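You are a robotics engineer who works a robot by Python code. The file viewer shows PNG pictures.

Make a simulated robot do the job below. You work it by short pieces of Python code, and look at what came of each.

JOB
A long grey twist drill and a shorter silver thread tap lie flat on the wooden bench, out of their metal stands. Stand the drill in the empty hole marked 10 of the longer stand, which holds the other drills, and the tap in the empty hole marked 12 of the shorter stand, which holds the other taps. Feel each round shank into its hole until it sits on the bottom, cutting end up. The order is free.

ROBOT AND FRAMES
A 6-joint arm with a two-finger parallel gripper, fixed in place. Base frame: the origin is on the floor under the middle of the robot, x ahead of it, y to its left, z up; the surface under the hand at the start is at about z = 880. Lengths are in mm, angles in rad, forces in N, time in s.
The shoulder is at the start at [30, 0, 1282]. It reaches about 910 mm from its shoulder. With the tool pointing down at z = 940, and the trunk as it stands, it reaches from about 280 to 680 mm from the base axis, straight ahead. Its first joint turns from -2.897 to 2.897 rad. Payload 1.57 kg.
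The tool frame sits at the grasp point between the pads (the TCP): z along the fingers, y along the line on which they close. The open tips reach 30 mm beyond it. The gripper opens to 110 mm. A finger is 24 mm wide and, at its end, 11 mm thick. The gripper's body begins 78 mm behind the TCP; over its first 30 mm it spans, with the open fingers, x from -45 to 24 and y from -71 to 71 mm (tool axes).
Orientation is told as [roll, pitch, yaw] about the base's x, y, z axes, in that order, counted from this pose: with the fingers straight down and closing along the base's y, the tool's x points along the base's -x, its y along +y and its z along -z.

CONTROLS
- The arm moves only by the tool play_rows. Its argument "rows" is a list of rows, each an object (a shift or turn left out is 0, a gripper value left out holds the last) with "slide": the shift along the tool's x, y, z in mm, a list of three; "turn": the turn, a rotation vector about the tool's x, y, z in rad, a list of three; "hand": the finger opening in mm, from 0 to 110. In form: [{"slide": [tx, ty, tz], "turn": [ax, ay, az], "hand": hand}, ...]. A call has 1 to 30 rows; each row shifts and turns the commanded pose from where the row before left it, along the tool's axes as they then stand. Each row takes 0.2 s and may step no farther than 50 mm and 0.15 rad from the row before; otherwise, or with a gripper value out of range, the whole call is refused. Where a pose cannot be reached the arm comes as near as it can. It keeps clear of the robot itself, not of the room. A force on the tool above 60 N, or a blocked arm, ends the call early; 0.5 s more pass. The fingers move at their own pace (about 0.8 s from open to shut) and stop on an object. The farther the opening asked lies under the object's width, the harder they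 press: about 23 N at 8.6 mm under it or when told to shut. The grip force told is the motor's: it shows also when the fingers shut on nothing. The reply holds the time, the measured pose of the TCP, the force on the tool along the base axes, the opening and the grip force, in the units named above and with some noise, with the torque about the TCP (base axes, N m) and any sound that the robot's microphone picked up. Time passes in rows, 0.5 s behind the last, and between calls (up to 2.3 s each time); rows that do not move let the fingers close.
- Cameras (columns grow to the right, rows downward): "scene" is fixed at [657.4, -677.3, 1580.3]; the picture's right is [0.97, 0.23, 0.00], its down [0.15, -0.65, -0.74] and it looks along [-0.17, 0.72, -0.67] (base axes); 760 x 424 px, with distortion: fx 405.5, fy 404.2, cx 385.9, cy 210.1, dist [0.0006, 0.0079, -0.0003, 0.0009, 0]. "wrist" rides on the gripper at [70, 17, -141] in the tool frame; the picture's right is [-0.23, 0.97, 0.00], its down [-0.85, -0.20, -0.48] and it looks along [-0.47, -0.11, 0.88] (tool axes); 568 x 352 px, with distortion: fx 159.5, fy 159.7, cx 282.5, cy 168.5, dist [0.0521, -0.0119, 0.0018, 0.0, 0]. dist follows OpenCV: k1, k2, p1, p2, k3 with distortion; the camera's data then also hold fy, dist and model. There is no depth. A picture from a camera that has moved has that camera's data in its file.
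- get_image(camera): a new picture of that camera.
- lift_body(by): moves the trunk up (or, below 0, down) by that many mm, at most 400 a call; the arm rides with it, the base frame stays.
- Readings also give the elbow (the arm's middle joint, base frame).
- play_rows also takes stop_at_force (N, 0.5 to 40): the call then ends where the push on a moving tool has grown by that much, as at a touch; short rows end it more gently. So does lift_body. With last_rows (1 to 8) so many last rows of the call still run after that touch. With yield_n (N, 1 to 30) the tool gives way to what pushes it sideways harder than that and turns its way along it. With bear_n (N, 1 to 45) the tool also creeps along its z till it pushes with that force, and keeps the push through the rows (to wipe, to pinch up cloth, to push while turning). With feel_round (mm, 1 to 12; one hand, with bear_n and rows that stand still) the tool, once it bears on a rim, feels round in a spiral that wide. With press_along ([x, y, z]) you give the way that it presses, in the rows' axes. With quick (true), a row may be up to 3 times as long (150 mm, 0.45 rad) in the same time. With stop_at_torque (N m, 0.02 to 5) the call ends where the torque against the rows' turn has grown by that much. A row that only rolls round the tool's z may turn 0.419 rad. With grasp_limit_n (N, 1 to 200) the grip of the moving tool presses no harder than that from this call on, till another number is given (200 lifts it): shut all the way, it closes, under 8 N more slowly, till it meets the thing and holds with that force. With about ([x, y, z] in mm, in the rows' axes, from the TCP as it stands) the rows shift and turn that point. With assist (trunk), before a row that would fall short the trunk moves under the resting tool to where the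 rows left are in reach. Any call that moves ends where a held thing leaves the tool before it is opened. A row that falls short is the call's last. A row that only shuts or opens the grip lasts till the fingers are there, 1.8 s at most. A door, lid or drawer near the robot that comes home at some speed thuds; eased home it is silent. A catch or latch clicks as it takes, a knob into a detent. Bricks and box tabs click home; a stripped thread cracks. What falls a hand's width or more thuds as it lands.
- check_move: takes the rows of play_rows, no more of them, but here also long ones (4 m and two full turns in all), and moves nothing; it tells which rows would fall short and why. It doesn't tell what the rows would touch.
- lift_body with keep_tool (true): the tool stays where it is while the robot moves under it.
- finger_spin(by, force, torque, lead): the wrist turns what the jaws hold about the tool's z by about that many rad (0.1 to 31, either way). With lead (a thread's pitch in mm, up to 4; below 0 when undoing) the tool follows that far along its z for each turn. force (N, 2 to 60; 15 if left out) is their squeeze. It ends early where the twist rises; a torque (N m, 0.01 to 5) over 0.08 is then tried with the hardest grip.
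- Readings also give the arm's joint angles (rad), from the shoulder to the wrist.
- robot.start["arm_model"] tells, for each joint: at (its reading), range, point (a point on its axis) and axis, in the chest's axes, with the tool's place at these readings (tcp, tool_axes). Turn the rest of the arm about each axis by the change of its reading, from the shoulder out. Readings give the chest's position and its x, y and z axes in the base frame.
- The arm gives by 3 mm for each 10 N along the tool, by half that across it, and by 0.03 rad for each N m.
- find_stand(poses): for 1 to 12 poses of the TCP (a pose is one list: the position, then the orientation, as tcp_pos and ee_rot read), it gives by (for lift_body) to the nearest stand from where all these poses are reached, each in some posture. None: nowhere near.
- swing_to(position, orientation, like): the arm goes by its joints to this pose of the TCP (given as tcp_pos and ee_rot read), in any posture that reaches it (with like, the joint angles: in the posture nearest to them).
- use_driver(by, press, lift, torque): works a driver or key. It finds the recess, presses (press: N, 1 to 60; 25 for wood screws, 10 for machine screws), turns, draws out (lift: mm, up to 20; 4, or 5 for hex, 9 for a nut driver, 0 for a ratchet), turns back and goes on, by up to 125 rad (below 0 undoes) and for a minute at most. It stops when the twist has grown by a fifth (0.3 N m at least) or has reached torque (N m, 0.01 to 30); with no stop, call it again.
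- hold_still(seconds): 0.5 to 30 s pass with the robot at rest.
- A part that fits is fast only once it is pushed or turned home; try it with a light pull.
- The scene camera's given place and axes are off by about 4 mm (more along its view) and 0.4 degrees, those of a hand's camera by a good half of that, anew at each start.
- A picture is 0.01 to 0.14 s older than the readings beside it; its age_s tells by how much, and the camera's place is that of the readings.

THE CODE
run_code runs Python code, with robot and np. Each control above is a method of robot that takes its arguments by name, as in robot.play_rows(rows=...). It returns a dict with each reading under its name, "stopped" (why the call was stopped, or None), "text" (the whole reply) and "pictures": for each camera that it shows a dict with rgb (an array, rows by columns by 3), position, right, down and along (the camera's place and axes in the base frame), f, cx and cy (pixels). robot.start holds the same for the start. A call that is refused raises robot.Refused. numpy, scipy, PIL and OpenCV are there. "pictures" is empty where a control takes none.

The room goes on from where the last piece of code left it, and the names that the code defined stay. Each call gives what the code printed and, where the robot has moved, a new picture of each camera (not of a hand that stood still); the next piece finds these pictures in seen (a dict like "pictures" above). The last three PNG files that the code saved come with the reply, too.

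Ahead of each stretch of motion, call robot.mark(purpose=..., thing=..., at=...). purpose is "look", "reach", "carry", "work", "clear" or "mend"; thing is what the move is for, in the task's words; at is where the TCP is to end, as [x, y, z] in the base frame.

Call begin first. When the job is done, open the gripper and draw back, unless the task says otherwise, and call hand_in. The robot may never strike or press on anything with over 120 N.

Request:
begin()

```text
The code runs in /workdir/runs/start0.
clock: 0.0
tcp_pos: [323.2, 335.6, 1164.4]
ee_rot: [0.0, 0.0, 0.0]
force: [0.1, -0.8, 0.0]
torque: [0.02, -0.01, 0.03]
finger_gap: 110.0
grasp_force: 0.0
joint angles: [-0.855, 0.431, 0.0, 1.819, -0.278, 1.04, 0.576]
elbow: [146.2, 131.8, 1579.1]
trunk travel left (down, up): [-275.0, 315.0]
chest position: [-0.5, -0.5, 1281.7]
chest axes: [[1.0, -0.0004, 0.0], [0.0004, 1.0, 0.0], [0.0, 0.0, 1.0]]
at 0 s; pictures: scene, wrist
```

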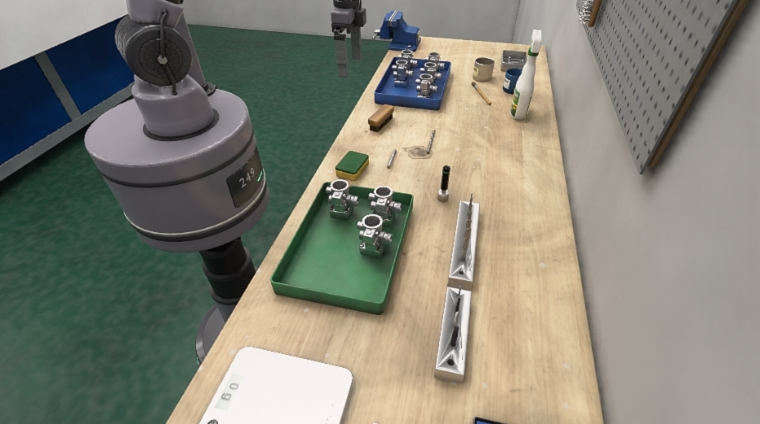

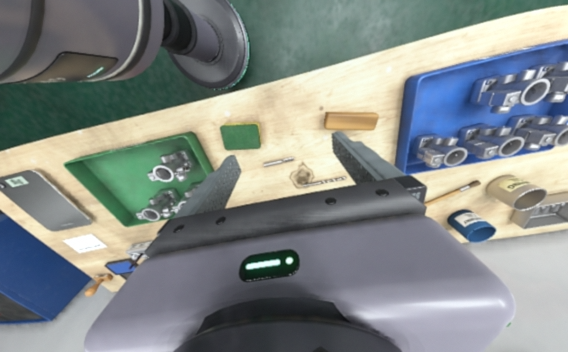

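```python
import cv2, json
from PIL import Image
print(robot.start.keys())
for k,v in robot.start.items():
    if k not in('pictures','text'): print(k,v)
for c,p in robot.start['pictures'].items():
    print(c,{k:v for k,v in p.items() if k!='rgb'}, p['rgb'].shape)
S=robot.start['pictures']['scene']; W=robot.start['pictures']['wrist']
def crop(p,x0,y0,x1,y1,s,name):
    im=p['rgb'] if isinstance(p,dict) else p
    c=cv2.resize(im[y0:y1,x0:x1],None,fx=s,fy=s,interpolation=cv2.INTER_CUBIC)
    Image.fromarray(c).save(name)
crop(S,360,110,480,220,8,'a.png')
crop(S,410,180,510,400,5,'b.png')
crop(W,220,120,380,210,6,'c.png')
```

```text
dict_keys(['stopped', 'text', 'clock', 'tcp_pos', 'ee_rot', 'force', 'torque', 'finger_gap', 'grasp_force', 'joint angles', 'elbow', 'trunk travel left (down, up)', 'chest position', 'chest axes', 'pictures', 'arm_model'])
stopped None
clock 0.0
tcp_pos [323.2, 335.6, 1164.4]
ee_rot [0.0, 0.0, 0.0]
force [0.1, -0.8, 0.0]
torque [0.02, -0.01, 0.03]
finger_gap 110.0
grasp_force 0.0
joint angles [-0.855, 0.431, 0.0, 1.819, -0.278, 1.04, 0.576]
elbow [146.2, 131.8, 1579.1]
trunk travel left (down, up) [-275.0, 315.0]
chest position [-0.5, -0.5, 1281.7]
chest axes [[1.0, -0.0004, 0.0], [0.0004, 1.0, 0.0], [0.0, 0.0, 1.0]]
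arm_model {'at': [-0.85469, 0.43127, 0.0, 1.81933, -0.27786, 1.03987, 0.57544], 'range': [[-2.86234, 2.86234], [-1.46608, 2.05949], [0.0, 0.0], [0.03491, 2.56563], [-2.86234, 2.86234], [-2.86234, 2.86234], [-3.00197, 3.00197]], 'point': [[30.0, 0.0, -161.9], [30.0, 0.0, 0.0], [58.3, 32.5, 93.5], [146.0, 133.2, 296.5], [212.8, 210.0, 261.2], [322.8, 336.4, 125.7], [322.8, 336.5, 55.7]], 'axis': [[0.0, 0.0, -1.0], [-0.7543, 0.6565, 0.0], [0.0, 0.0, 0.0], [-0.7543, 0.6565, 0.0], [0.5105, 0.5866, -0.6287], [-0.4708, 0.7274, -0.4992], [0.0003, 0.0016, -1.0]], 'slides': [False, False, False, False, False, False, False], 'tcp': [322.8, 336.8, -117.3], 'tool_axes': [[-1.0, 0.0003, -0.0003], [0.0003, 1.0, 0.0016], [0.0003, 0.0016, -1.0]]}
scene {'position': array([ 657.4, -677.3, 1580.3]), 'right': array([0.9737, 0.2276, 0.    ]), 'down': array([ 0.1528, -0.6534, -0.7414]), 'along': array([-0.1688,  0.7219, -0.6711]), 'f': 405.5, 'cx': 385.9, 'cy': 210.1, 'fy': 404.2, 'dist': array([ 0.0006,  0.0079, -0.0003,  0.0009,  0.    ]), 'model': 'radial', 'age_s': 0.042} (424, 760, 3)
wrist {'position': array([ 253.3,  354.2, 1304.5]), 'right': array([0.2271, 0.9739, 0.0011]), 'down': array([ 0.8556, -0.2001,  0.4774]), 'along': array([ 0.4651, -0.1075, -0.8787]), 'f': 159.5, 'cx': 282.5, 'cy': 168.5, 'fy': 159.7, 'dist': array([ 0.0521, -0.0119,  0.0018,  0.    ,  0.    ]), 'model': 'radial', 'age_s': 0.04} (352, 568, 3)
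at 0 s; pictures: a.png, b.png, c.png
```

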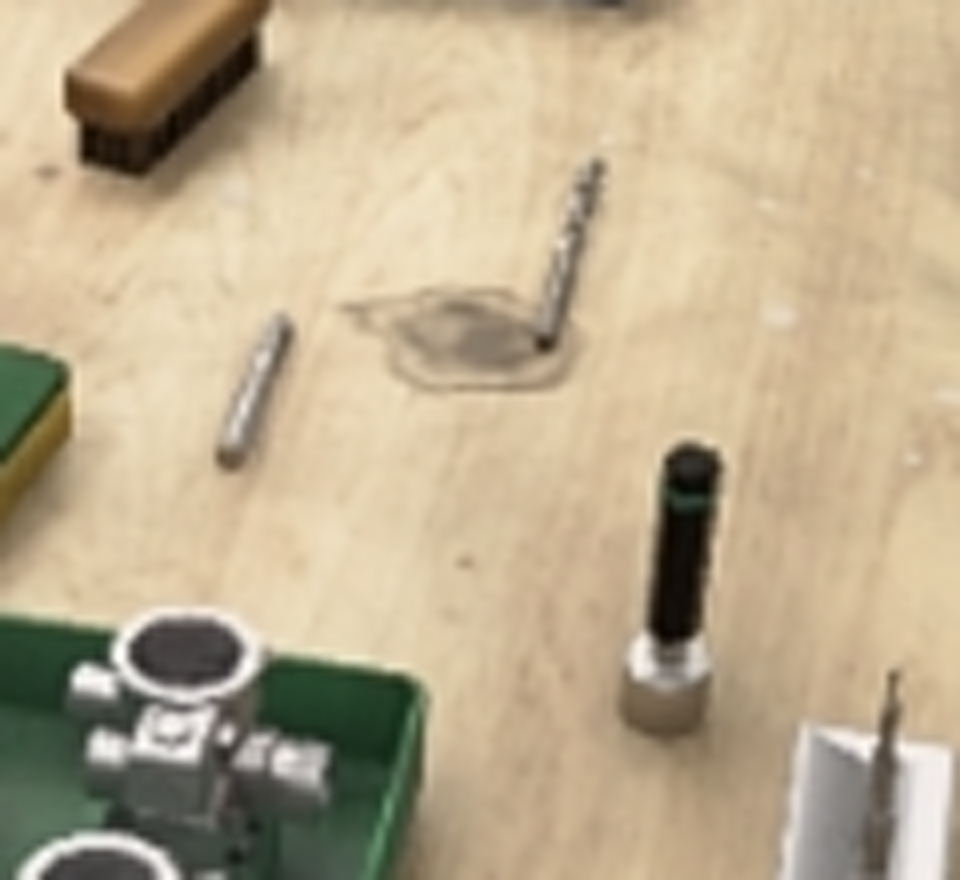

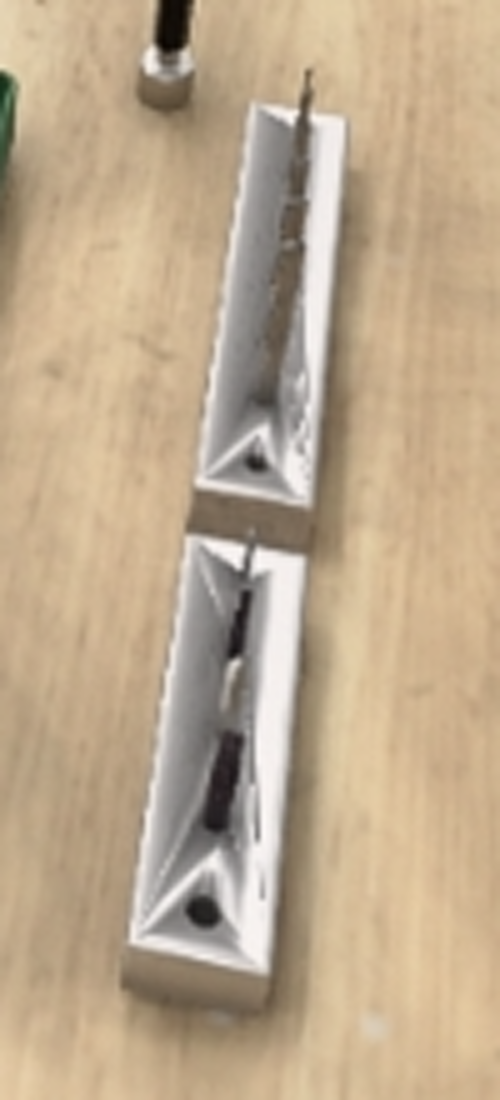

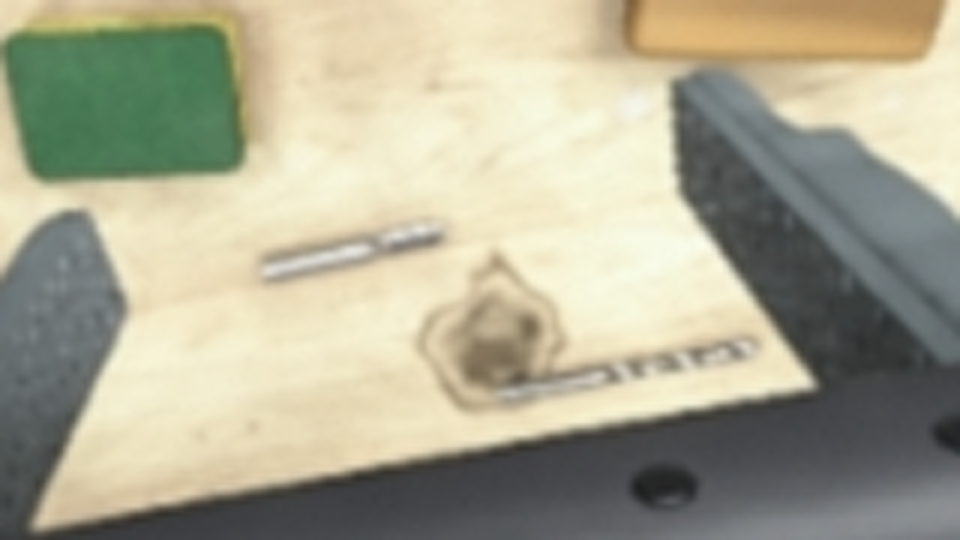

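```python
from scipy.spatial.transform import Rotation as Rot
def Kd(p):
    return np.array([[p['f'],0,p['cx']],[0,p['fy'],p['cy']],[0,0,1.]]), np.array(p['dist'],float)
def Rc(p):
    M=np.array([p['right'],p['down'],p['along']],float).T
    u,_,vt=np.linalg.svd(M); return u@vt
def ray(p,uv):
    K,d=Kd(p)
    n=cv2.undistortPointsIter(np.array([[uv]],float),K,d,None,None,(cv2.TERM_CRITERIA_COUNT|cv2.TERM_CRITERIA_EPS,100,1e-9))[0,0]
    v=Rc(p)@np.array([n[0],n[1],1]); return np.array(p['position'],float),v/np.linalg.norm(v)
def onz(p,uv,z):
    o,v=ray(p,uv); return o+v*(z-o[2])/v[2]
def proj(p,X):
    K,d=Kd(p); X=np.atleast_2d(np.array(X,float))
    c=(X-np.array(p['position']))@Rc(p)
    return cv2.projectPoints(c,np.zeros(3),np.zeros(3),K,d)[0][:,0]
def tri(obs):
    A=np.zeros((3,3));b=np.zeros(3);rs=[]
    for p,uv in obs:
        o,v=ray(p,uv);M=np.eye(3)-np.outer(v,v);A+=M;b+=M@o;rs.append((o,v))
    X=np.linalg.solve(A,b)
    return X,[np.linalg.norm(np.cross(X-o,v)) for o,v in rs]
def cp(x0,y0,s,u,v): return (x0+(u+.5)/s-.5,y0+(v+.5)/s-.5)
np.set_printoptions(precision=2,suppress=True)
for n,a,b in [('tap shank',(230,458),(263,270)),('tap tip',(283,320),(443,230)),('drill shank',(545,343),(498,396)),('drill tip',(598,162),(760,346))]:
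    ua=cp(360,110,8,*a);ub=cp(220,120,6,*b)
    print(n,tri([(S,ua),(W,ub)]),onz(S,ua,885),onz(W,ub,885))
for n,a in [('long FL',(252,103)),('long FR',(347,118)),('long NL',(195,482)),('long NR',(312,505)),('long hole',(257,462)),('short FL',(187,537)),('short FR',(307,555)),('short NL',(130,942)),('short NR',(268,973)),('short hole',(204,910))]:
    u=cp(410,180,5,*a);print(n,onz(S,u,910),onz(S,u,920))
for n,a in [('short NL b',(123,985)),('short NR b',(265,1010))]:
    u=cp(410,180,5,*a);print(n,onz(S,u,880))
print('black thing base',onz(S,cp(360,110,8,665,715),880))
ims=[robot.get_image(camera='scene') for i in range(8)]
print(ims[0].keys(), ims[0]['text'])
Sav=np.mean([i['pictures']['scene']['rgb'].astype(float) for i in ims],0).astype(np.uint8)
crop(Sav,425,185,495,295,9,'a.png');crop(Sav,425,280,495,390,9,'b.png')
crop(Sav,250,0,630,424,2.5,'c.png')
```

```text
tap shank (array([447.89, 251.54, 887.8 ]), [np.float64(0.5230433704430164), np.float64(0.5230433704430689)]) [446.64 254.87 885.  ] [449.72 251.03 885.  ]
tap tip (array([447.28, 341.65, 888.35]), [np.float64(0.15549348568677523), np.float64(0.1554934856867322)]) [446.38 346.74 885.  ] [448.69 341.49 885.  ]
drill shank (array([547.21, 350.7 , 887.74]), [np.float64(0.6122098812691228), np.float64(0.6122098812690886)]) [546.37 354.02 885.  ] [549.82 350.94 885.  ]
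drill tip (array([547.66, 485.26, 887.28]), [np.float64(0.01061459725588974), np.float64(0.010614597255776036)]) [547.31 489.09 885.  ] [549.26 485.97 885.  ]
long FL [662.87 122.94 910.  ] [662.79 111.   920.  ]
long FR [710.37 122.15 910.  ] [709.58 110.23 920.  ]
long NL [ 663.   -126.63  910.  ] [ 662.91 -134.85  920.  ]
long NR [ 711.4  -127.66  910.  ] [ 710.59 -135.86  920.  ]
long hole [ 687.17 -110.01  910.  ] [ 686.73 -118.47  920.  ]
short FL [ 663.11 -155.73  910.  ] [ 663.03 -163.51  920.  ]
short FR [ 711.31 -153.66  910.  ] [ 710.51 -161.47  920.  ]
short NL [ 664.42 -332.21  910.  ] [ 664.31 -337.36  920.  ]
short NR [ 711.59 -332.43  910.  ] [ 710.78 -337.57  920.  ]
short hole [ 687.88 -314.75  910.  ] [ 687.43 -320.16  920.  ]
short NL b [ 664.52 -333.12  880.  ]
short NR b [ 714.18 -330.68  880.  ]
black thing base [617.91 153.49 880.  ]
dict_keys(['stopped', 'text', 'taken', 'pictures']) taken
at 0 s; pictures: a.png, b.png, c.png
```

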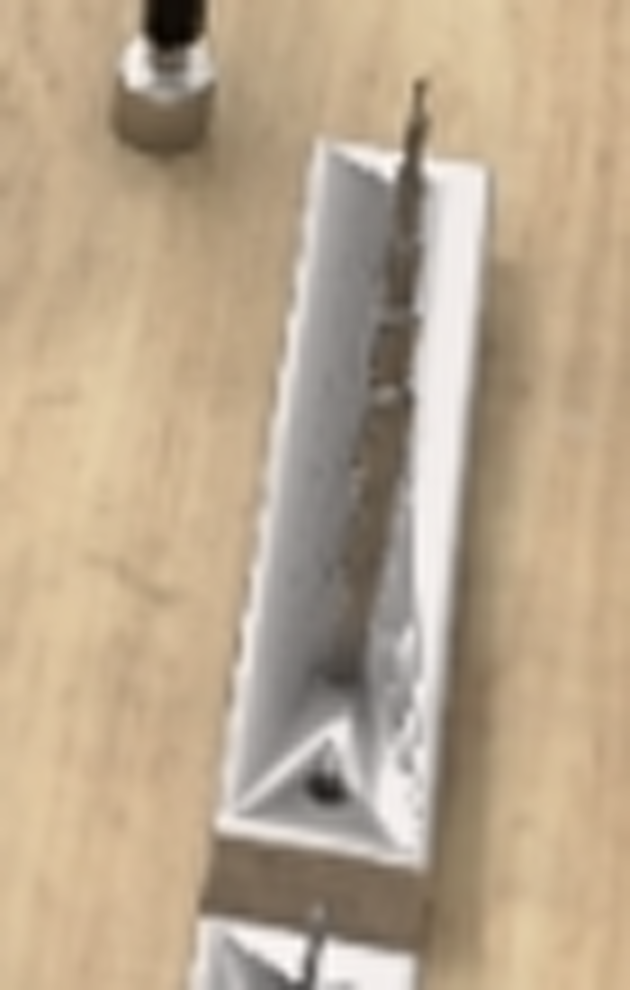

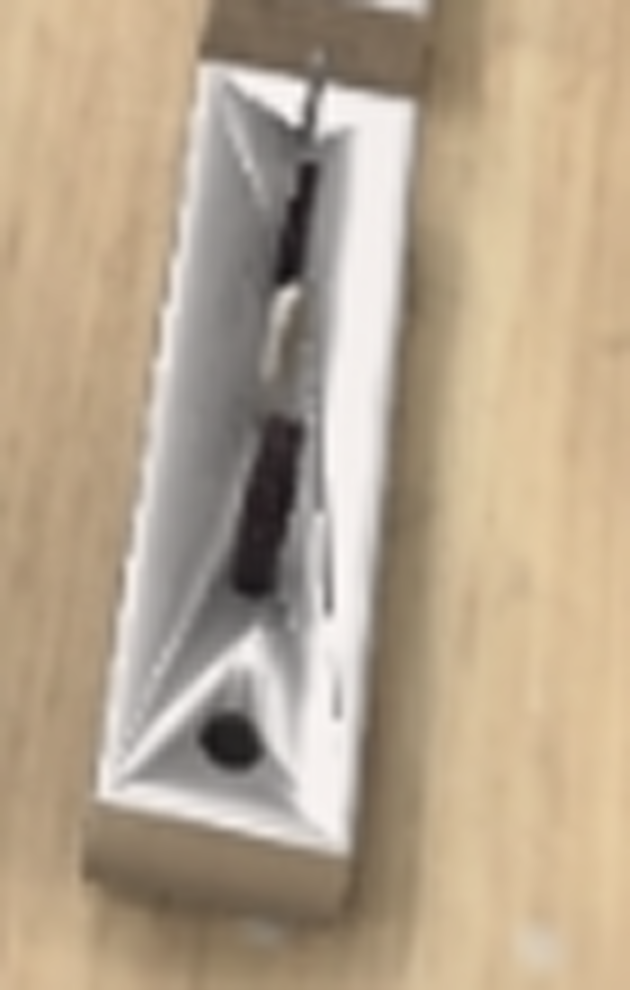

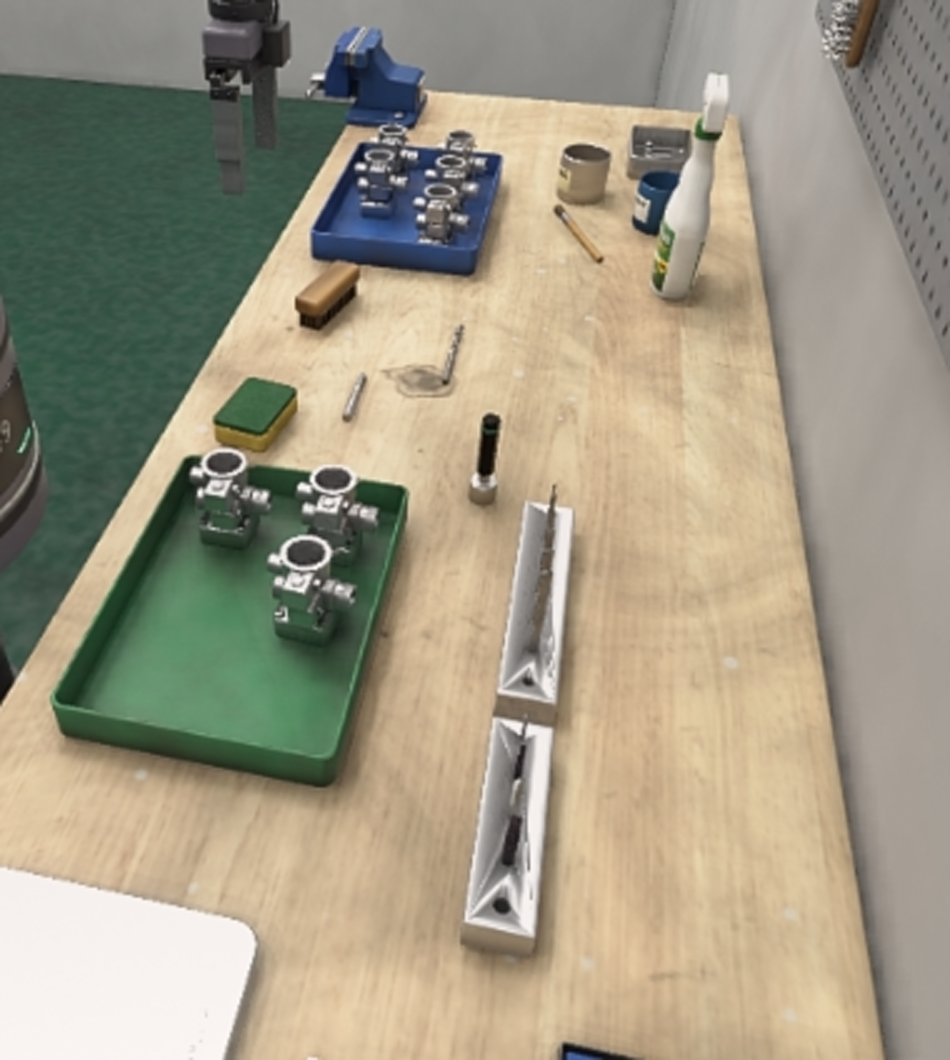

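```python
ims=[robot.get_image(camera='wrist') for i in range(8)]
Wav=np.mean([i['pictures']['wrist']['rgb'].astype(float) for i in ims],0).astype(np.uint8)
W0=dict(ims[-1]['pictures']['wrist']);W0['rgb']=Wav
S0=dict(S);S0['rgb']=Sav
R0=np.diag([-1.,1,-1])
def Rtool(rpy): return Rot.from_euler('xyz',rpy).as_matrix()@R0
def rpy_of(R): return Rot.from_matrix(R@R0.T).as_euler('xyz')
def draw(p,x0,y0,x1,y1,s,name,pts=(),lines=(),im=None):
    im=p['rgb'] if im is None else im
    c=cv2.resize(np.ascontiguousarray(im[y0:y1,x0:x1]),None,fx=s,fy=s,interpolation=cv2.INTER_CUBIC)
    f=lambda u:(int(round((u[0]-x0+.5)*s-.5)),int(round((u[1]-y0+.5)*s-.5)))
    for X in pts:
        cv2.circle(c,f(proj(p,X)[0]),3,(255,0,0),1)
    for L in lines:
        u=proj(p,L)
        for i in range(len(u)-1): cv2.line(c,f(u[i]),f(u[i+1]),(255,0,0),1)
    Image.fromarray(c).save(name)
P=np.array(robot.start['tcp_pos']);R=Rtool([0,0,0])
ls=[[P+R@np.array(q) for q in [(12,y,-30),(12,y,30),(-12,y,30),(-12,y,-30)]] for y in(55,-55)]
draw(W0,150,110,430,240,4,'a.png',lines=ls)
draw(S0,310,0,390,90,10,'b.png',pts=[W0['position'],P],lines=ls)
crop(W0,0,130,240,320,4,'c.png')
for n,u,z in [('tray NL',(272,283),910),('tray NR',(384,306),910),('tray FR',(413,195),910),('tray FL',(327,182),910),('carb1 top',(339,185),960),('carb2 top',(383,192),960),('carb3 top',(372,221),960),('carb3 base',(371,252),885),('scale FR',(352,368),900),('scale FL',(240,348),900),('blue',(475,418),890),('black top',(446,168),980),('brush',(381,112),915),('sponge',(352,160),910)]:
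    print(n,onz(S,u,z))
```

```text
tray NL [ 311.84 -227.59  910.  ]
tray NR [ 548.87 -229.55  910.  ]
tray FR [543.4  116.11 910.  ]
tray FL [310.21 117.16 910.  ]
carb1 top [368.68  53.3  960.  ]
carb2 top [479.85  51.61 960.  ]
carb3 top [479.64 -52.12 960.  ]
carb3 base [481.95 -76.94 885.  ]
scale FR [ 522.41 -360.4   900.  ]
scale FL [ 313.41 -370.39  900.  ]
blue [ 738.23 -391.21  890.  ]
black top [616.52 155.28 980.  ]
brush [362.58 511.56 915.  ]
sponge [345.91 229.91 910.  ]
at 0 s; pictures: a.png, b.png, c.png
```

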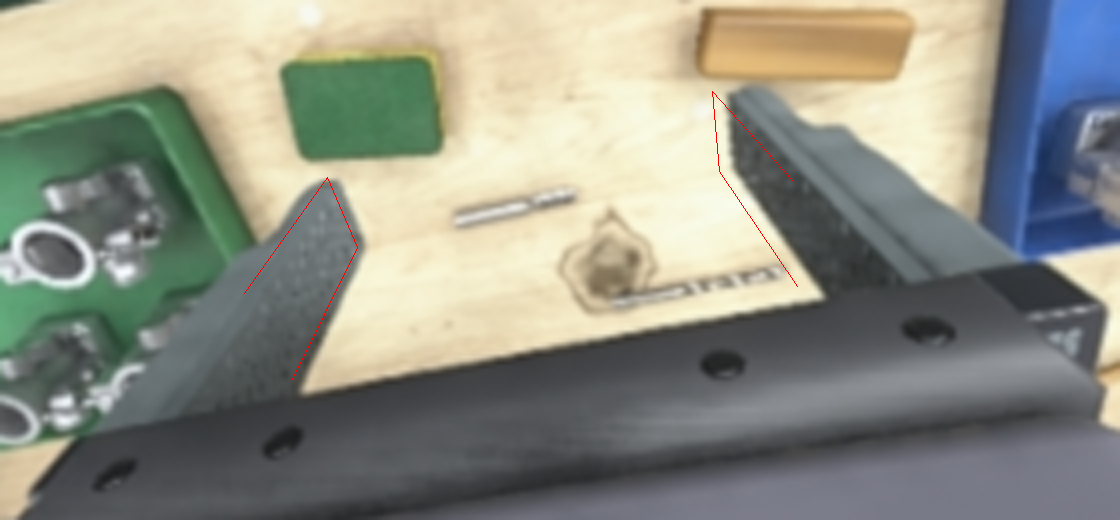

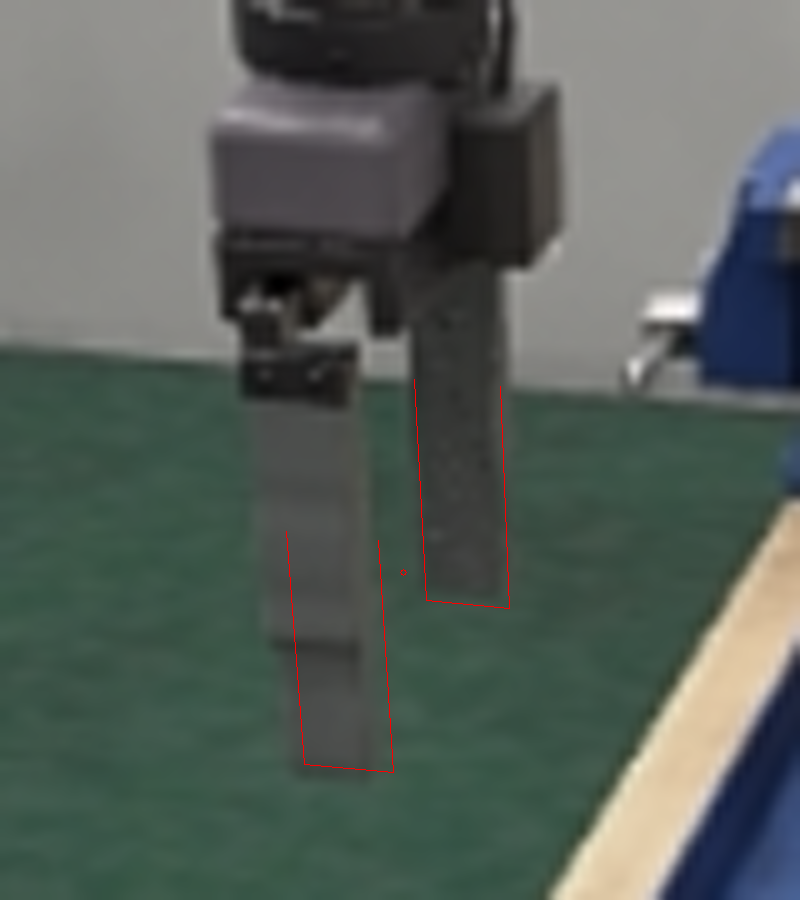

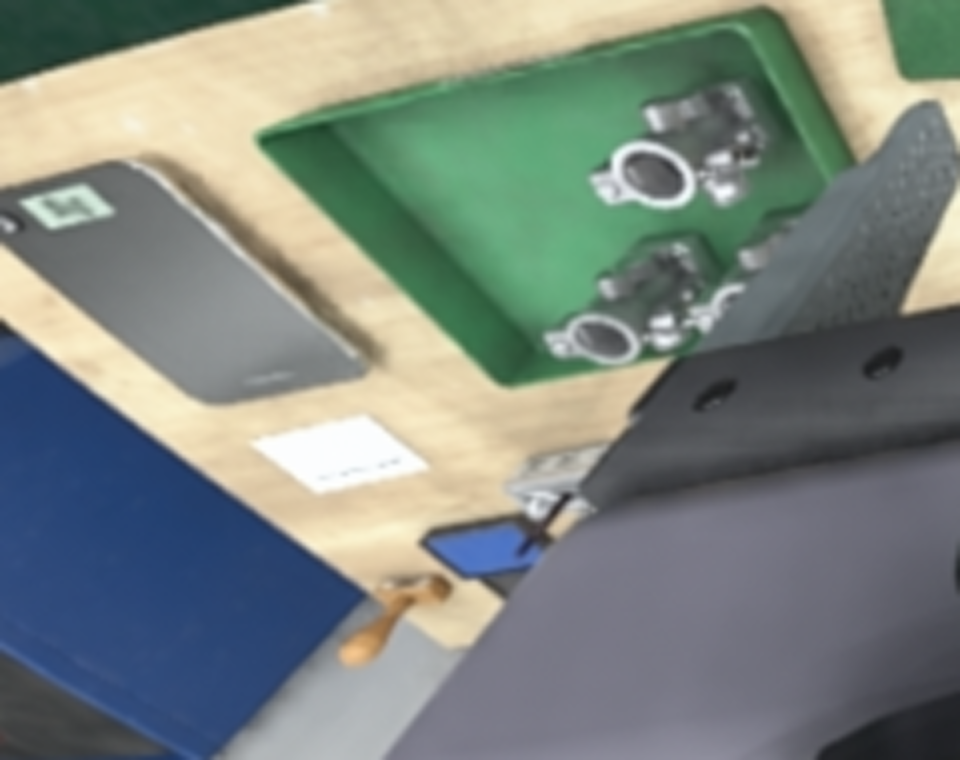

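```python
print('cam in scene',proj(S,W0['position']))
print('carb3',tri([(S,(372,221)),(W,cp(0,130,4,603,338))]))
print('carb1',tri([(S,(339,185)),(W,cp(0,130,4,653,175))]))
print('tray NL',tri([(S,(272,280)),(W,cp(0,130,4,258,138))]))
print('tray NR',tri([(S,(384,304)),(W,cp(0,130,4,505,385))]))
AM=robot.start['arm_model']
JI=[0,1,3,4,5,6]
q_at=np.array(AM['at']);pts=np.array(AM['point']);axs=np.array(AM['axis']);rng=np.array(AM['range'])
Rt0=np.array(AM['tool_axes']).T;pt0=np.array(AM['tcp'])
def fk(q,chest=np.array([0,0,1281.7]),full=False):
    Rr=np.eye(3);t=np.zeros(3);js=[]
    for i in JI:
        js.append(Rr@pts[i]+t+chest)
        a=axs[i]/np.linalg.norm(axs[i]);Ri=Rot.from_rotvec(a*(q[i]-q_at[i])).as_matrix()
        t=Rr@(pts[i]-Ri@pts[i])+t;Rr=Rr@Ri
    if full: return Rr@pt0+t+chest,Rr@Rt0,js
    return Rr@pt0+t+chest,Rr@Rt0
from scipy.optimize import least_squares
def ik(P,R,q0,chest=np.array([0,0,1281.7])):
    def mk(x):
        q=np.zeros(7);q[JI]=x;return q
    def f(x):
        p,r=fk(mk(x),chest);return np.r_[(p-P)/300,Rot.from_matrix(r@R.T).as_rotvec()]
    x0=np.clip(np.array(q0)[JI],rng[JI,0]+1e-4,rng[JI,1]-1e-4)
    s=least_squares(f,x0,bounds=(rng[JI,0],rng[JI,1]))
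    return mk(s.x),np.linalg.norm(s.fun)
def iks(P,R,chest=np.array([0,0,1281.7])):
    out=[]
    for j5 in(-2,-.5,.5,2):
      for j6 in(-1,1):
        for j7 in(-2,0,2):
            q,e=ik(P,R,[-np.arctan2(P[1],P[0]),.6,0,1.5,j5,j6,j7],chest)
            if e<1e-3 and not any(np.abs(q-o).max()<.05 for o in out): out.append(q)
    return out
def frame(z,x):
    z=np.array(z,float);z/=np.linalg.norm(z);x=np.array(x,float);x-=z*(x@z);x/=np.linalg.norm(x)
    return np.c_[x,np.cross(z,x),z]
def Rpick(a,sgn,hd=np.array([0,-1.,0])):  # hd: shank direction; sgn +1: camera on the shank's side
    return frame(hd*np.sin(a)+np.array([0,0,-np.cos(a)]),sgn*hd)
def Rins(a,sgn,yaw):
    h=np.array([np.cos(yaw),np.sin(yaw),0]);return frame(h*np.cos(a)+np.array([0,0,-np.sin(a)]),sgn*np.array([0,0,-1.]))
d=np.radians
for sgn,a in((1,20),(-1,12)):
    print('== sgn',sgn,'a',a)
    for n,G in(('tap',[447.5,305,887]),('drill',[547.5,420,887])):
        Rr=Rpick(d(a),sgn);print(n,np.array(iks(np.array(G)-26*Rr[:,2],Rr)))
    for n,G in(('tap',[688,-315,945]),('drill',[687,-110,955])):
        for yaw in(0,20,35):
            Rr=Rins(d(a),sgn,d(yaw));print(n,yaw,np.array(iks(np.array(G)-26*Rr[:,2],Rr)))
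```

```text
cam in scene [[321.48  -5.34]]
carb3 (array([483.32, -64.73, 972.56]), [np.float64(0.09373754385871137), np.float64(0.09373754385887025)])
carb1 (array([375.99,  37.88, 973.44]), [np.float64(1.1265401298052378), np.float64(1.1265401298052835)])
tray NL (array([ 315.31, -229.24,  922.95]), [np.float64(0.05256610251889796), np.float64(0.052566102518987454)])
tray NR (array([ 547.67, -232.81,  920.17]), [np.float64(1.992900822521945), np.float64(1.9929008225219715)])
== sgn 1 a 20
tap [[-0.76  1.26  0.    1.15 -0.62  1.17 -0.93]]
drill []
tap 0 [[ 0.66  1.39  0.    1.31 -0.55 -1.04  0.63]]
tap 20 [[ 0.76  1.56  0.    0.86 -1.15 -1.18  1.1 ]
 [ 0.76  1.56  0.    0.86  1.35  1.18 -2.69]]
tap 35 []
drill 0 [[ 0.27  1.25  0.    1.75  0.07 -1.27  0.4 ]
 [ 0.27  1.25  0.    1.75  2.5   1.27  2.83]]
drill 20 [[ 0.44  1.29  0.    1.57 -0.55 -1.21  0.57]]
drill 35 [[ 0.52  1.37  0.    1.31 -0.98 -1.25  0.82]]
== sgn -1 a 12
tap [[-0.71  1.18  0.    1.31 -0.47  0.93  2.2 ]]
drill []
tap 0 [[ 0.67  1.48  0.    1.25 -0.44 -1.24 -2.51]
 [ 0.67  1.48  0.    1.25  2.02  1.24 -0.05]]
tap 20 [[ 0.78  1.67  0.    0.74 -1.01 -1.32 -2.04]
 [ 0.78  1.67  0.    0.74  1.39  1.32  0.36]]
tap 35 []
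drill 0 [[ 0.27  1.35  0.    1.7   0.16 -1.51 -2.68]
 [ 0.27  1.35  0.    1.7   2.42  1.51 -0.41]]
drill 20 [[ 0.45  1.38  0.    1.51 -0.45 -1.42 -2.55]
 [ 0.45  1.38  0.    1.51  1.88  1.42 -0.22]]
drill 35 [[ 0.53  1.46  0.    1.24 -0.86 -1.42 -2.31]
 [ 0.53  1.46  0.    1.24  1.47  1.42  0.02]]
at 0 s; pictures: none, as the robot has not moved
```

```python
print('bench edge',onz(S,(168,420),882),onz(S,(250,283),882),onz(S,(335,142),882))
th=np.linspace(0,2*np.pi,60)
draw(S0,40,0,380,424,2.5,'a.png',lines=[np.c_[r*np.cos(th),r*np.sin(th),z+0*th] for r,z in((200,1080),(200,920))])
ch=np.array([0,0,1281.7-125])
def Cpt(a,h): return np.array([-12+h/(2*np.sin(a)),0,30-h/(2*np.cos(a))])
a=d(23)
for n,G in(('tap',[447.5,308,888]),('drill2',[490,310,887])):
    Rr=Rpick(a,1);print(n,np.array(iks(np.array(G)-Rr@Cpt(a,5),Rr,ch)))
for y,aa in((400,0),(405,0),(410,0),(415,-3),(415,-6)):
    Rr=Rpick(d(aa),1);print('drill1',y,aa,np.array(iks(np.array([547.5,y,887])-Rr[:,2]*26,Rr,ch)))
for n,G in(('tap',[688,-315,945]),('drill',[687,-110,955])):
    for yaw in(0,12,25):
        Rr=Rins(a,1,d(yaw));print(n,yaw,np.array(iks(np.array(G)-Rr@Cpt(a,5),Rr,ch)))
```

```text
bench edge [ 252.24 -504.82  882.  ] [ 251.53 -219.54  882.  ] [252.36 349.94 882.  ]
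tap [[-0.77  1.02  0.    1.21 -0.72  1.44 -1.06]]
drill2 [[-0.73  1.13  0.    0.98 -0.77  1.57 -1.19]]
drill1 400 0 [[-0.66  1.3   0.    0.57 -2.7  -1.51  2.67]
 [-0.66  1.3   0.    0.57 -0.44  1.52 -1.35]]
drill1 405 0 [[-0.66  1.33  0.    0.51 -2.68 -1.55  2.69]
 [-0.66  1.33  0.    0.51 -0.46  1.55 -1.36]]
drill1 410 0 [[-0.67  1.36  0.    0.44 -2.66 -1.6   2.72]
 [-0.67  1.36  0.    0.43 -0.48  1.6  -1.38]]
drill1 415 -3 [[-0.66  1.3   0.    0.56 -2.67 -1.48  2.65]
 [-0.66  1.3   0.    0.56 -0.39  1.48 -1.35]]
drill1 415 -6 [[-0.64  1.24  0.    0.69 -2.67 -1.36  2.56]
 [-0.64  1.24  0.    0.69 -0.29  1.36 -1.35]]
tap 0 [[ 0.66  1.05  0.    1.53 -0.7  -0.9   0.72]
 [ 0.66  1.05  0.    1.53  1.96  0.9  -2.9 ]]
tap 12 [[ 0.73  1.13  0.    1.34 -1.06 -1.02  0.99]
 [ 0.73  1.13  0.    1.34  1.54  1.02 -2.69]]
tap 25 [[ 0.77  1.27  0.    1.02 -1.33 -1.23  1.3 ]
 [ 0.77  1.27  0.    1.02  1.13  1.23 -2.52]]
drill 0 [[ 0.26  0.88  0.    1.94 -0.05 -1.02  0.38]
 [ 0.26  0.88  0.    1.94  2.55  1.02  2.97]]
drill 12 [[ 0.38  0.91  0.    1.86 -0.45 -1.02  0.54]]
drill 25 [[ 0.47  0.97  0.    1.7  -0.85 -1.07  0.76]
 [ 0.47  0.97  0.    1.7   1.71  1.07 -2.96]]
at 0 s; pictures: a.png
```

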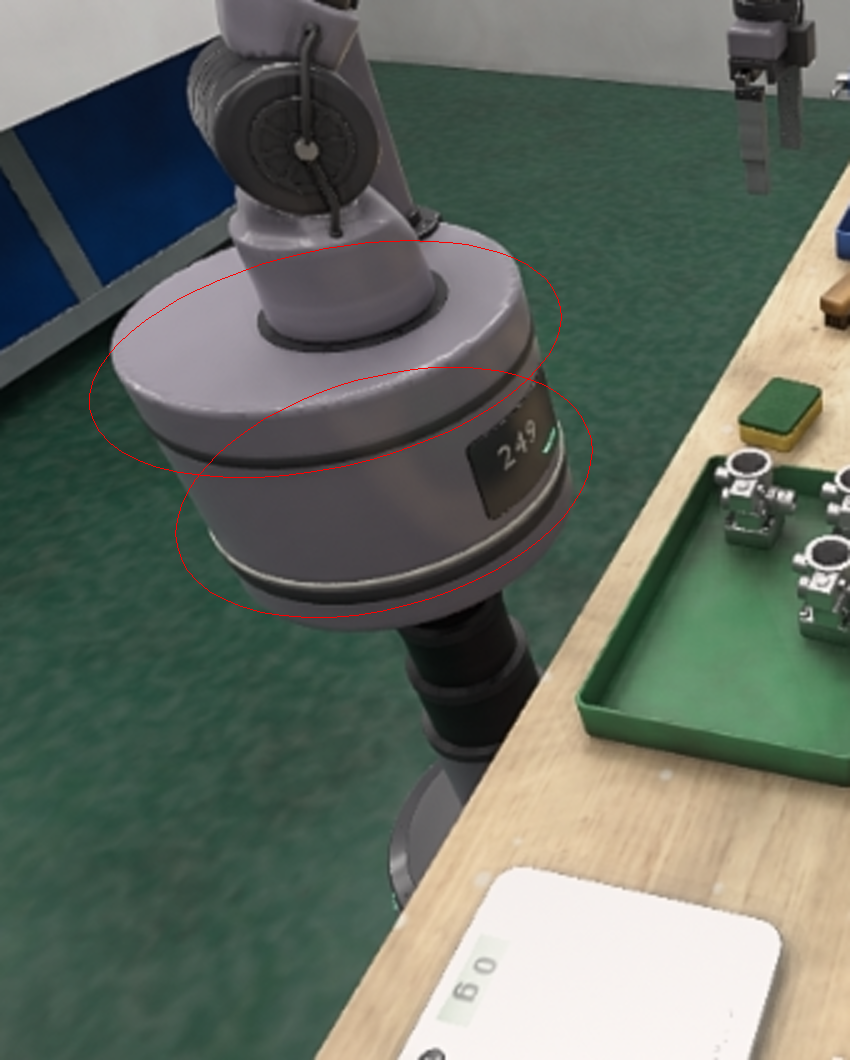

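```python
robot.mark(purpose='reach',thing='thread tap',at=[447.5,318,913])
r=robot.lift_body(by=-125);print(r['text'])
def snap(cam,n=6):
    ims=[robot.get_image(camera=cam)['pictures'][cam] for i in range(n)]
    p=dict(ims[-1]);p['rgb']=np.mean([i['rgb'].astype(float) for i in ims],0).round().astype(np.uint8)
    for k in('position','right','down','along'): p[k]=np.mean([i[k] for i in ims],0)
    return p
W1=snap('wrist');S1=snap('scene');r1=r
draw(S1,290,10,400,140,7,'a.png',pts=[W1['position']])
draw(W1,220,150,420,250,5,'b.png')
```

```text
clock: 2.1
tcp_pos: [323.4, 336.3, 1040.4]
ee_rot: [0.0, 0.0, 0.0]
force: [-0.5, -0.8, 0.3]
torque: [0.02, 0.0, 0.04]
finger_gap: 110.0
grasp_force: 0.0
joint angles: [-0.855, 0.435, 0.0, 1.822, -0.276, 1.031, 0.579]
elbow: [145.9, 132.1, 1455.3]
trunk travel left (down, up): [-150.0, 440.0]
chest position: [-0.3, 0.3, 1159.0]
chest axes: [[1.0, 0.0, 0.0], [0.0, 1.0, 0.0], [0.0, 0.0, 1.0]]
at 2 s; pictures: scene, wrist, a.png, b.png
```

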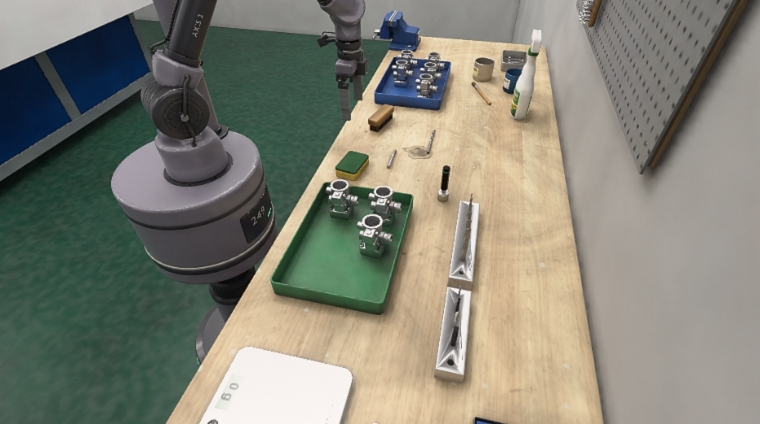

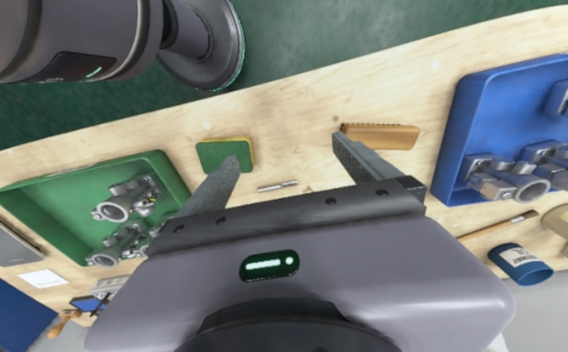

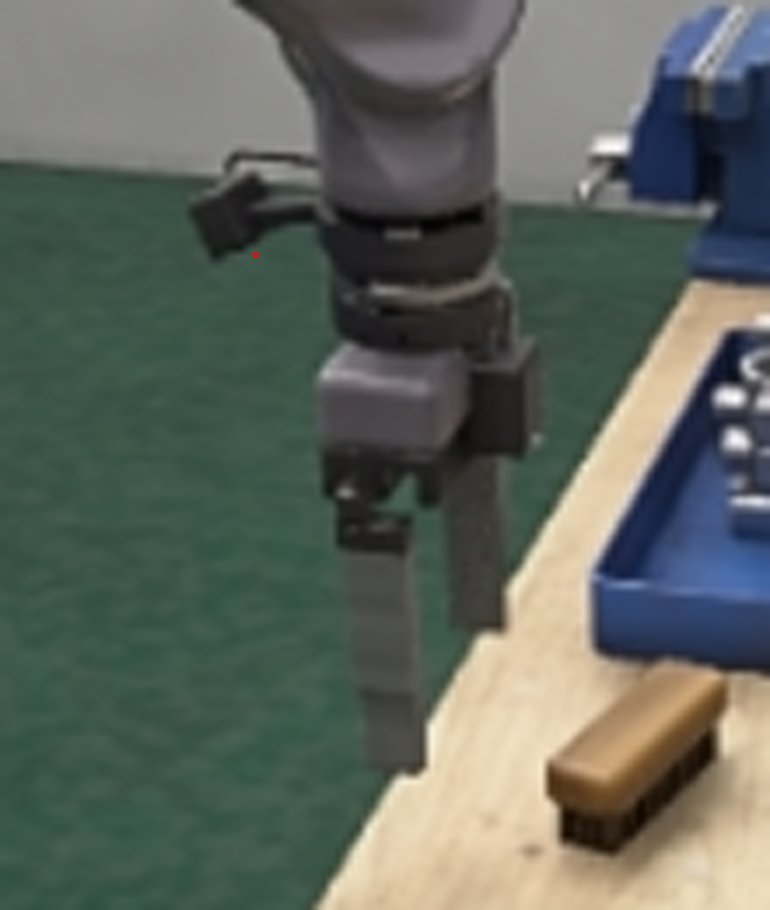

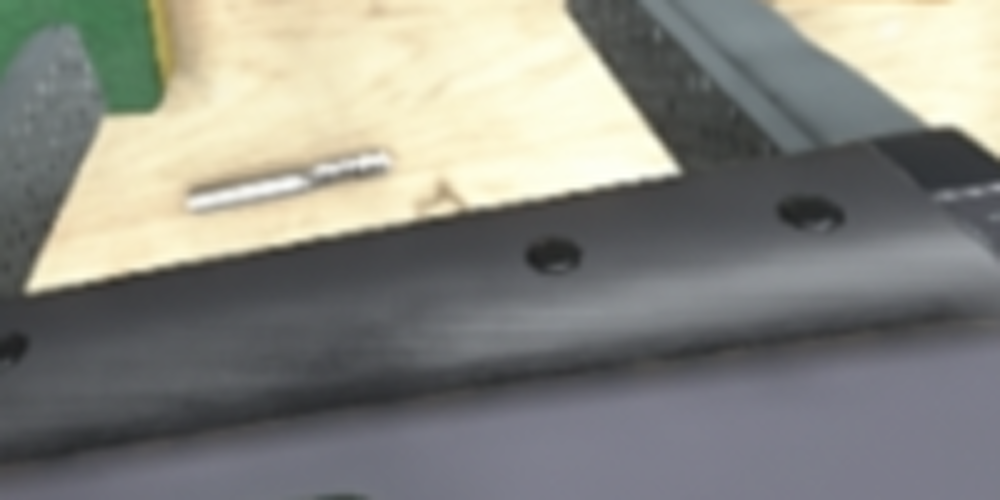

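```python
for n,u in(('shank',(188,203)),('step',(310,180)),('tip',(391,159))): print(n,onz(W1,cp(220,150,5,*u),888))
from scipy.spatial.transform import Slerp
from scipy.interpolate import CubicSpline, PchipInterpolator
def rows_from(poses,hands=None):
    rows=[]
    for i in range(1,len(poses)):
        (p0,r0),(p1,r1_)=poses[i-1],poses[i]
        row={'slide':(r0.T@(p1-p0)).tolist(),'turn':Rot.from_matrix(r0.T@r1_).as_rotvec().tolist()}
        if hands is not None and hands[i] is not None: row['hand']=float(hands[i])
        rows.append(row)
    return rows
def ease(t,k=.6): return (1-k)*t+k*(3*t*t-2*t**3)
def path(p0,r0,p1,r1_,n,via=None,k=.6):
    sl=Slerp([0,1],Rot.from_matrix([r0,r1_]));out=[]
    cps=[np.array(p0,float)]+([np.array(v,float) for v in via] if via else [])+[np.array(p1,float)]
    for i in range(n+1):
        t=ease(i/n,k);c=list(cps)
        while len(c)>1: c=[(1-t)*c[j]+t*c[j+1] for j in range(len(c)-1)]
        out.append((c[0],sl(min(t,1)).as_matrix()))
    return out
def pose(r): return np.array(r['tcp_pos'],float),Rtool(r['ee_rot'])
def stats(rows): return max(np.linalg.norm(x['slide']) for x in rows),max(np.linalg.norm(x['turn']) for x in rows)
aT=d(23);CT=Cpt(aT,5)
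Rg=Rpick(aT,1);Gt=np.array([447.7,309,888.])
Ppre=Gt+np.array([0,8,40])-Rg@CT
p0,r0=pose(r1)
ps=path(p0,r0,Ppre,Rg,15,via=[[420,335,1020]])
rows=rows_from(ps,np.linspace(110,36,16))
print(Ppre,stats(rows));print(robot.check_move(rows=rows)['text'])
r=robot.play_rows(rows=rows);print(r['text']);cmd=(Ppre,Rg);print(rpy_of(Rg))
W2=snap('wrist');S2=snap('scene');r2=r
draw(W2,200,50,360,210,6,'a.png',lines=[[[447.8,251.5,888],[447.4,341.6,888]]])
```

```text
shank [448.03 250.54 888.  ]
step [448.51 306.67 888.  ]
tip [445.82 343.57 888.  ]
[447.7 322.5 955.3] (np.float64(13.481563807056556), np.float64(0.13943821864906966))
every row is in reach
clock: 5.6
tcp_pos: [447.7, 322.1, 954.5]
ee_rot: [0.0, 0.401, 1.572]
force: [0.2, -0.9, -0.5]
torque: [0.02, 0.01, -0.01]
finger_gap: 36.0
grasp_force: 0.1
joint angles: [-0.785, 0.977, 0.0, 1.171, -0.74, 1.539, -1.115]
elbow: [247.8, 215.9, 1320.7]
joints allow a turn about the tool's z of: [4.014, -1.745]
trunk travel left (down, up): [-150.0, 440.0]
chest position: [-0.3, 0.2, 1158.9]
chest axes: [[1.0, 0.0, 0.0], [0.0, 1.0, 0.0001], [0.0, -0.0001, 1.0]]
[0.   0.4  1.57]
at 6 s; pictures: scene, wrist, a.png
```

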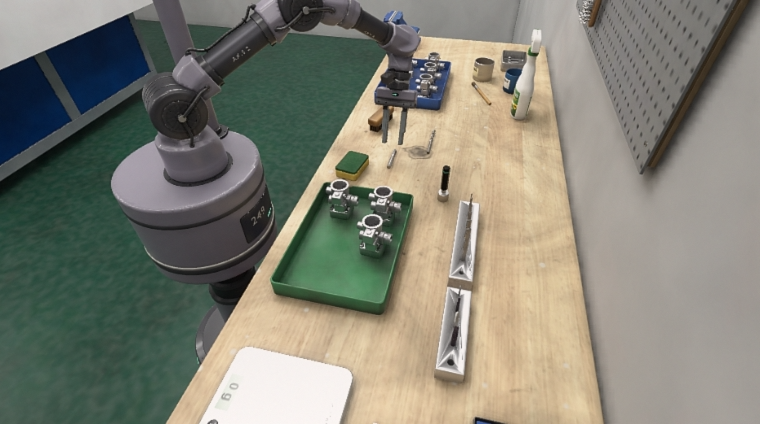

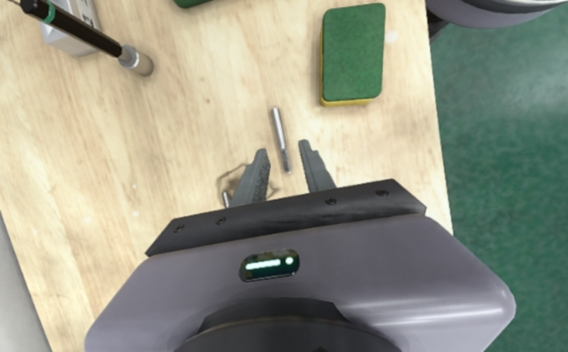

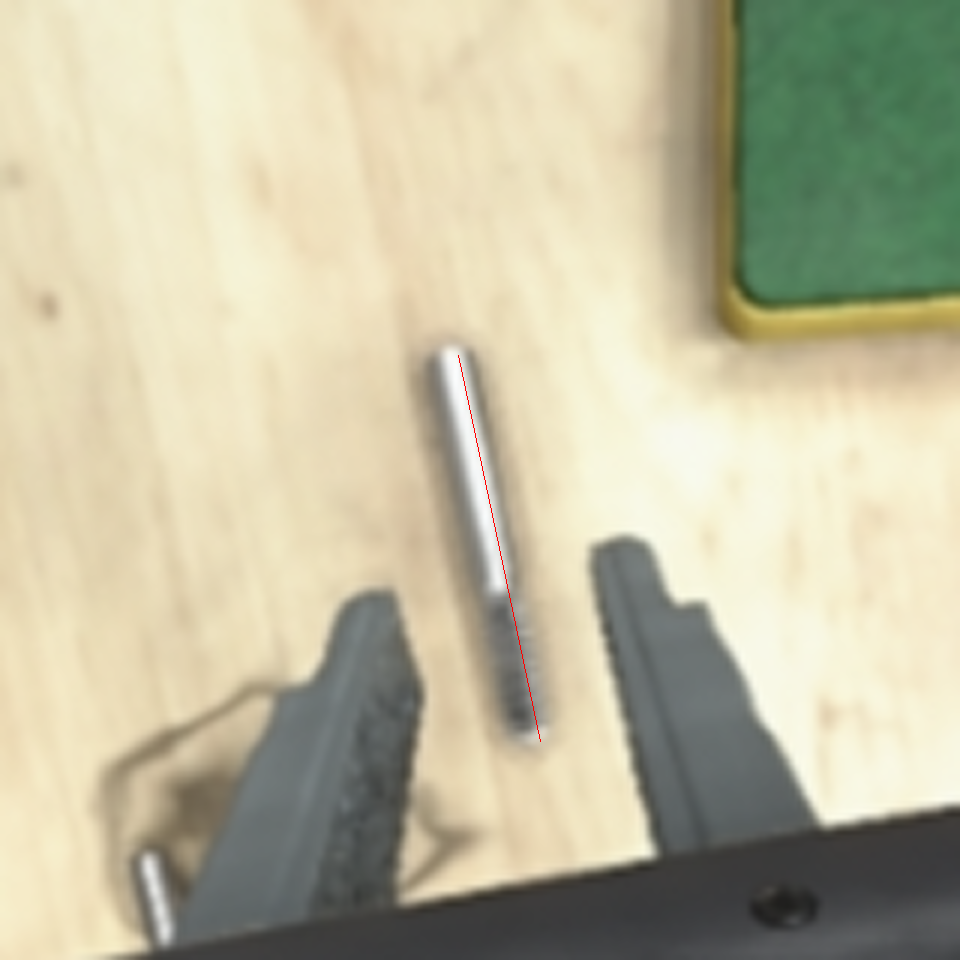

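```python
def rect(p,o,ex,ey,nx,ny):
    o,ex,ey=[np.array(v,float) for v in(o,ex,ey)]
    I,J=np.meshgrid(np.arange(nx),np.arange(ny))
    X=o+I[...,None]*ex+J[...,None]*ey
    u=proj(p,X.reshape(-1,3)).reshape(ny,nx,2).astype(np.float32)
    return cv2.remap(p['rgb'],u[...,0],u[...,1],cv2.INTER_CUBIC)
outs=[rect(p,[428,360,888],[1/7,0,0],[0,-1/7,0],280,900) for p in(W0,W1,W2,S0)]
im=np.hstack(outs).copy()
for k in range(4):
    for x in(438,448,458): cv2.line(im,(k*280+(x-428)*7,0),(k*280+(x-428)*7,30),(255,0,0),1)
    for y in range(240,360,10): cv2.line(im,(k*280,(360-y)*7),(k*280+20,(360-y)*7),(255,0,0),1)
Image.fromarray(im).save('a.png')
outs=[rect(p,[260,460,882],[1/1.2,0,0],[0,-1/1.2,0],480,420) for p in(W0,W1,W2,S0)]
Image.fromarray(np.vstack([np.hstack(outs[:2]),np.hstack(outs[2:])])).save('b.png')
draw(W2,20,0,170,90,7,'c.png')
```

```text
at 6 s; pictures: a.png, b.png, c.png
```

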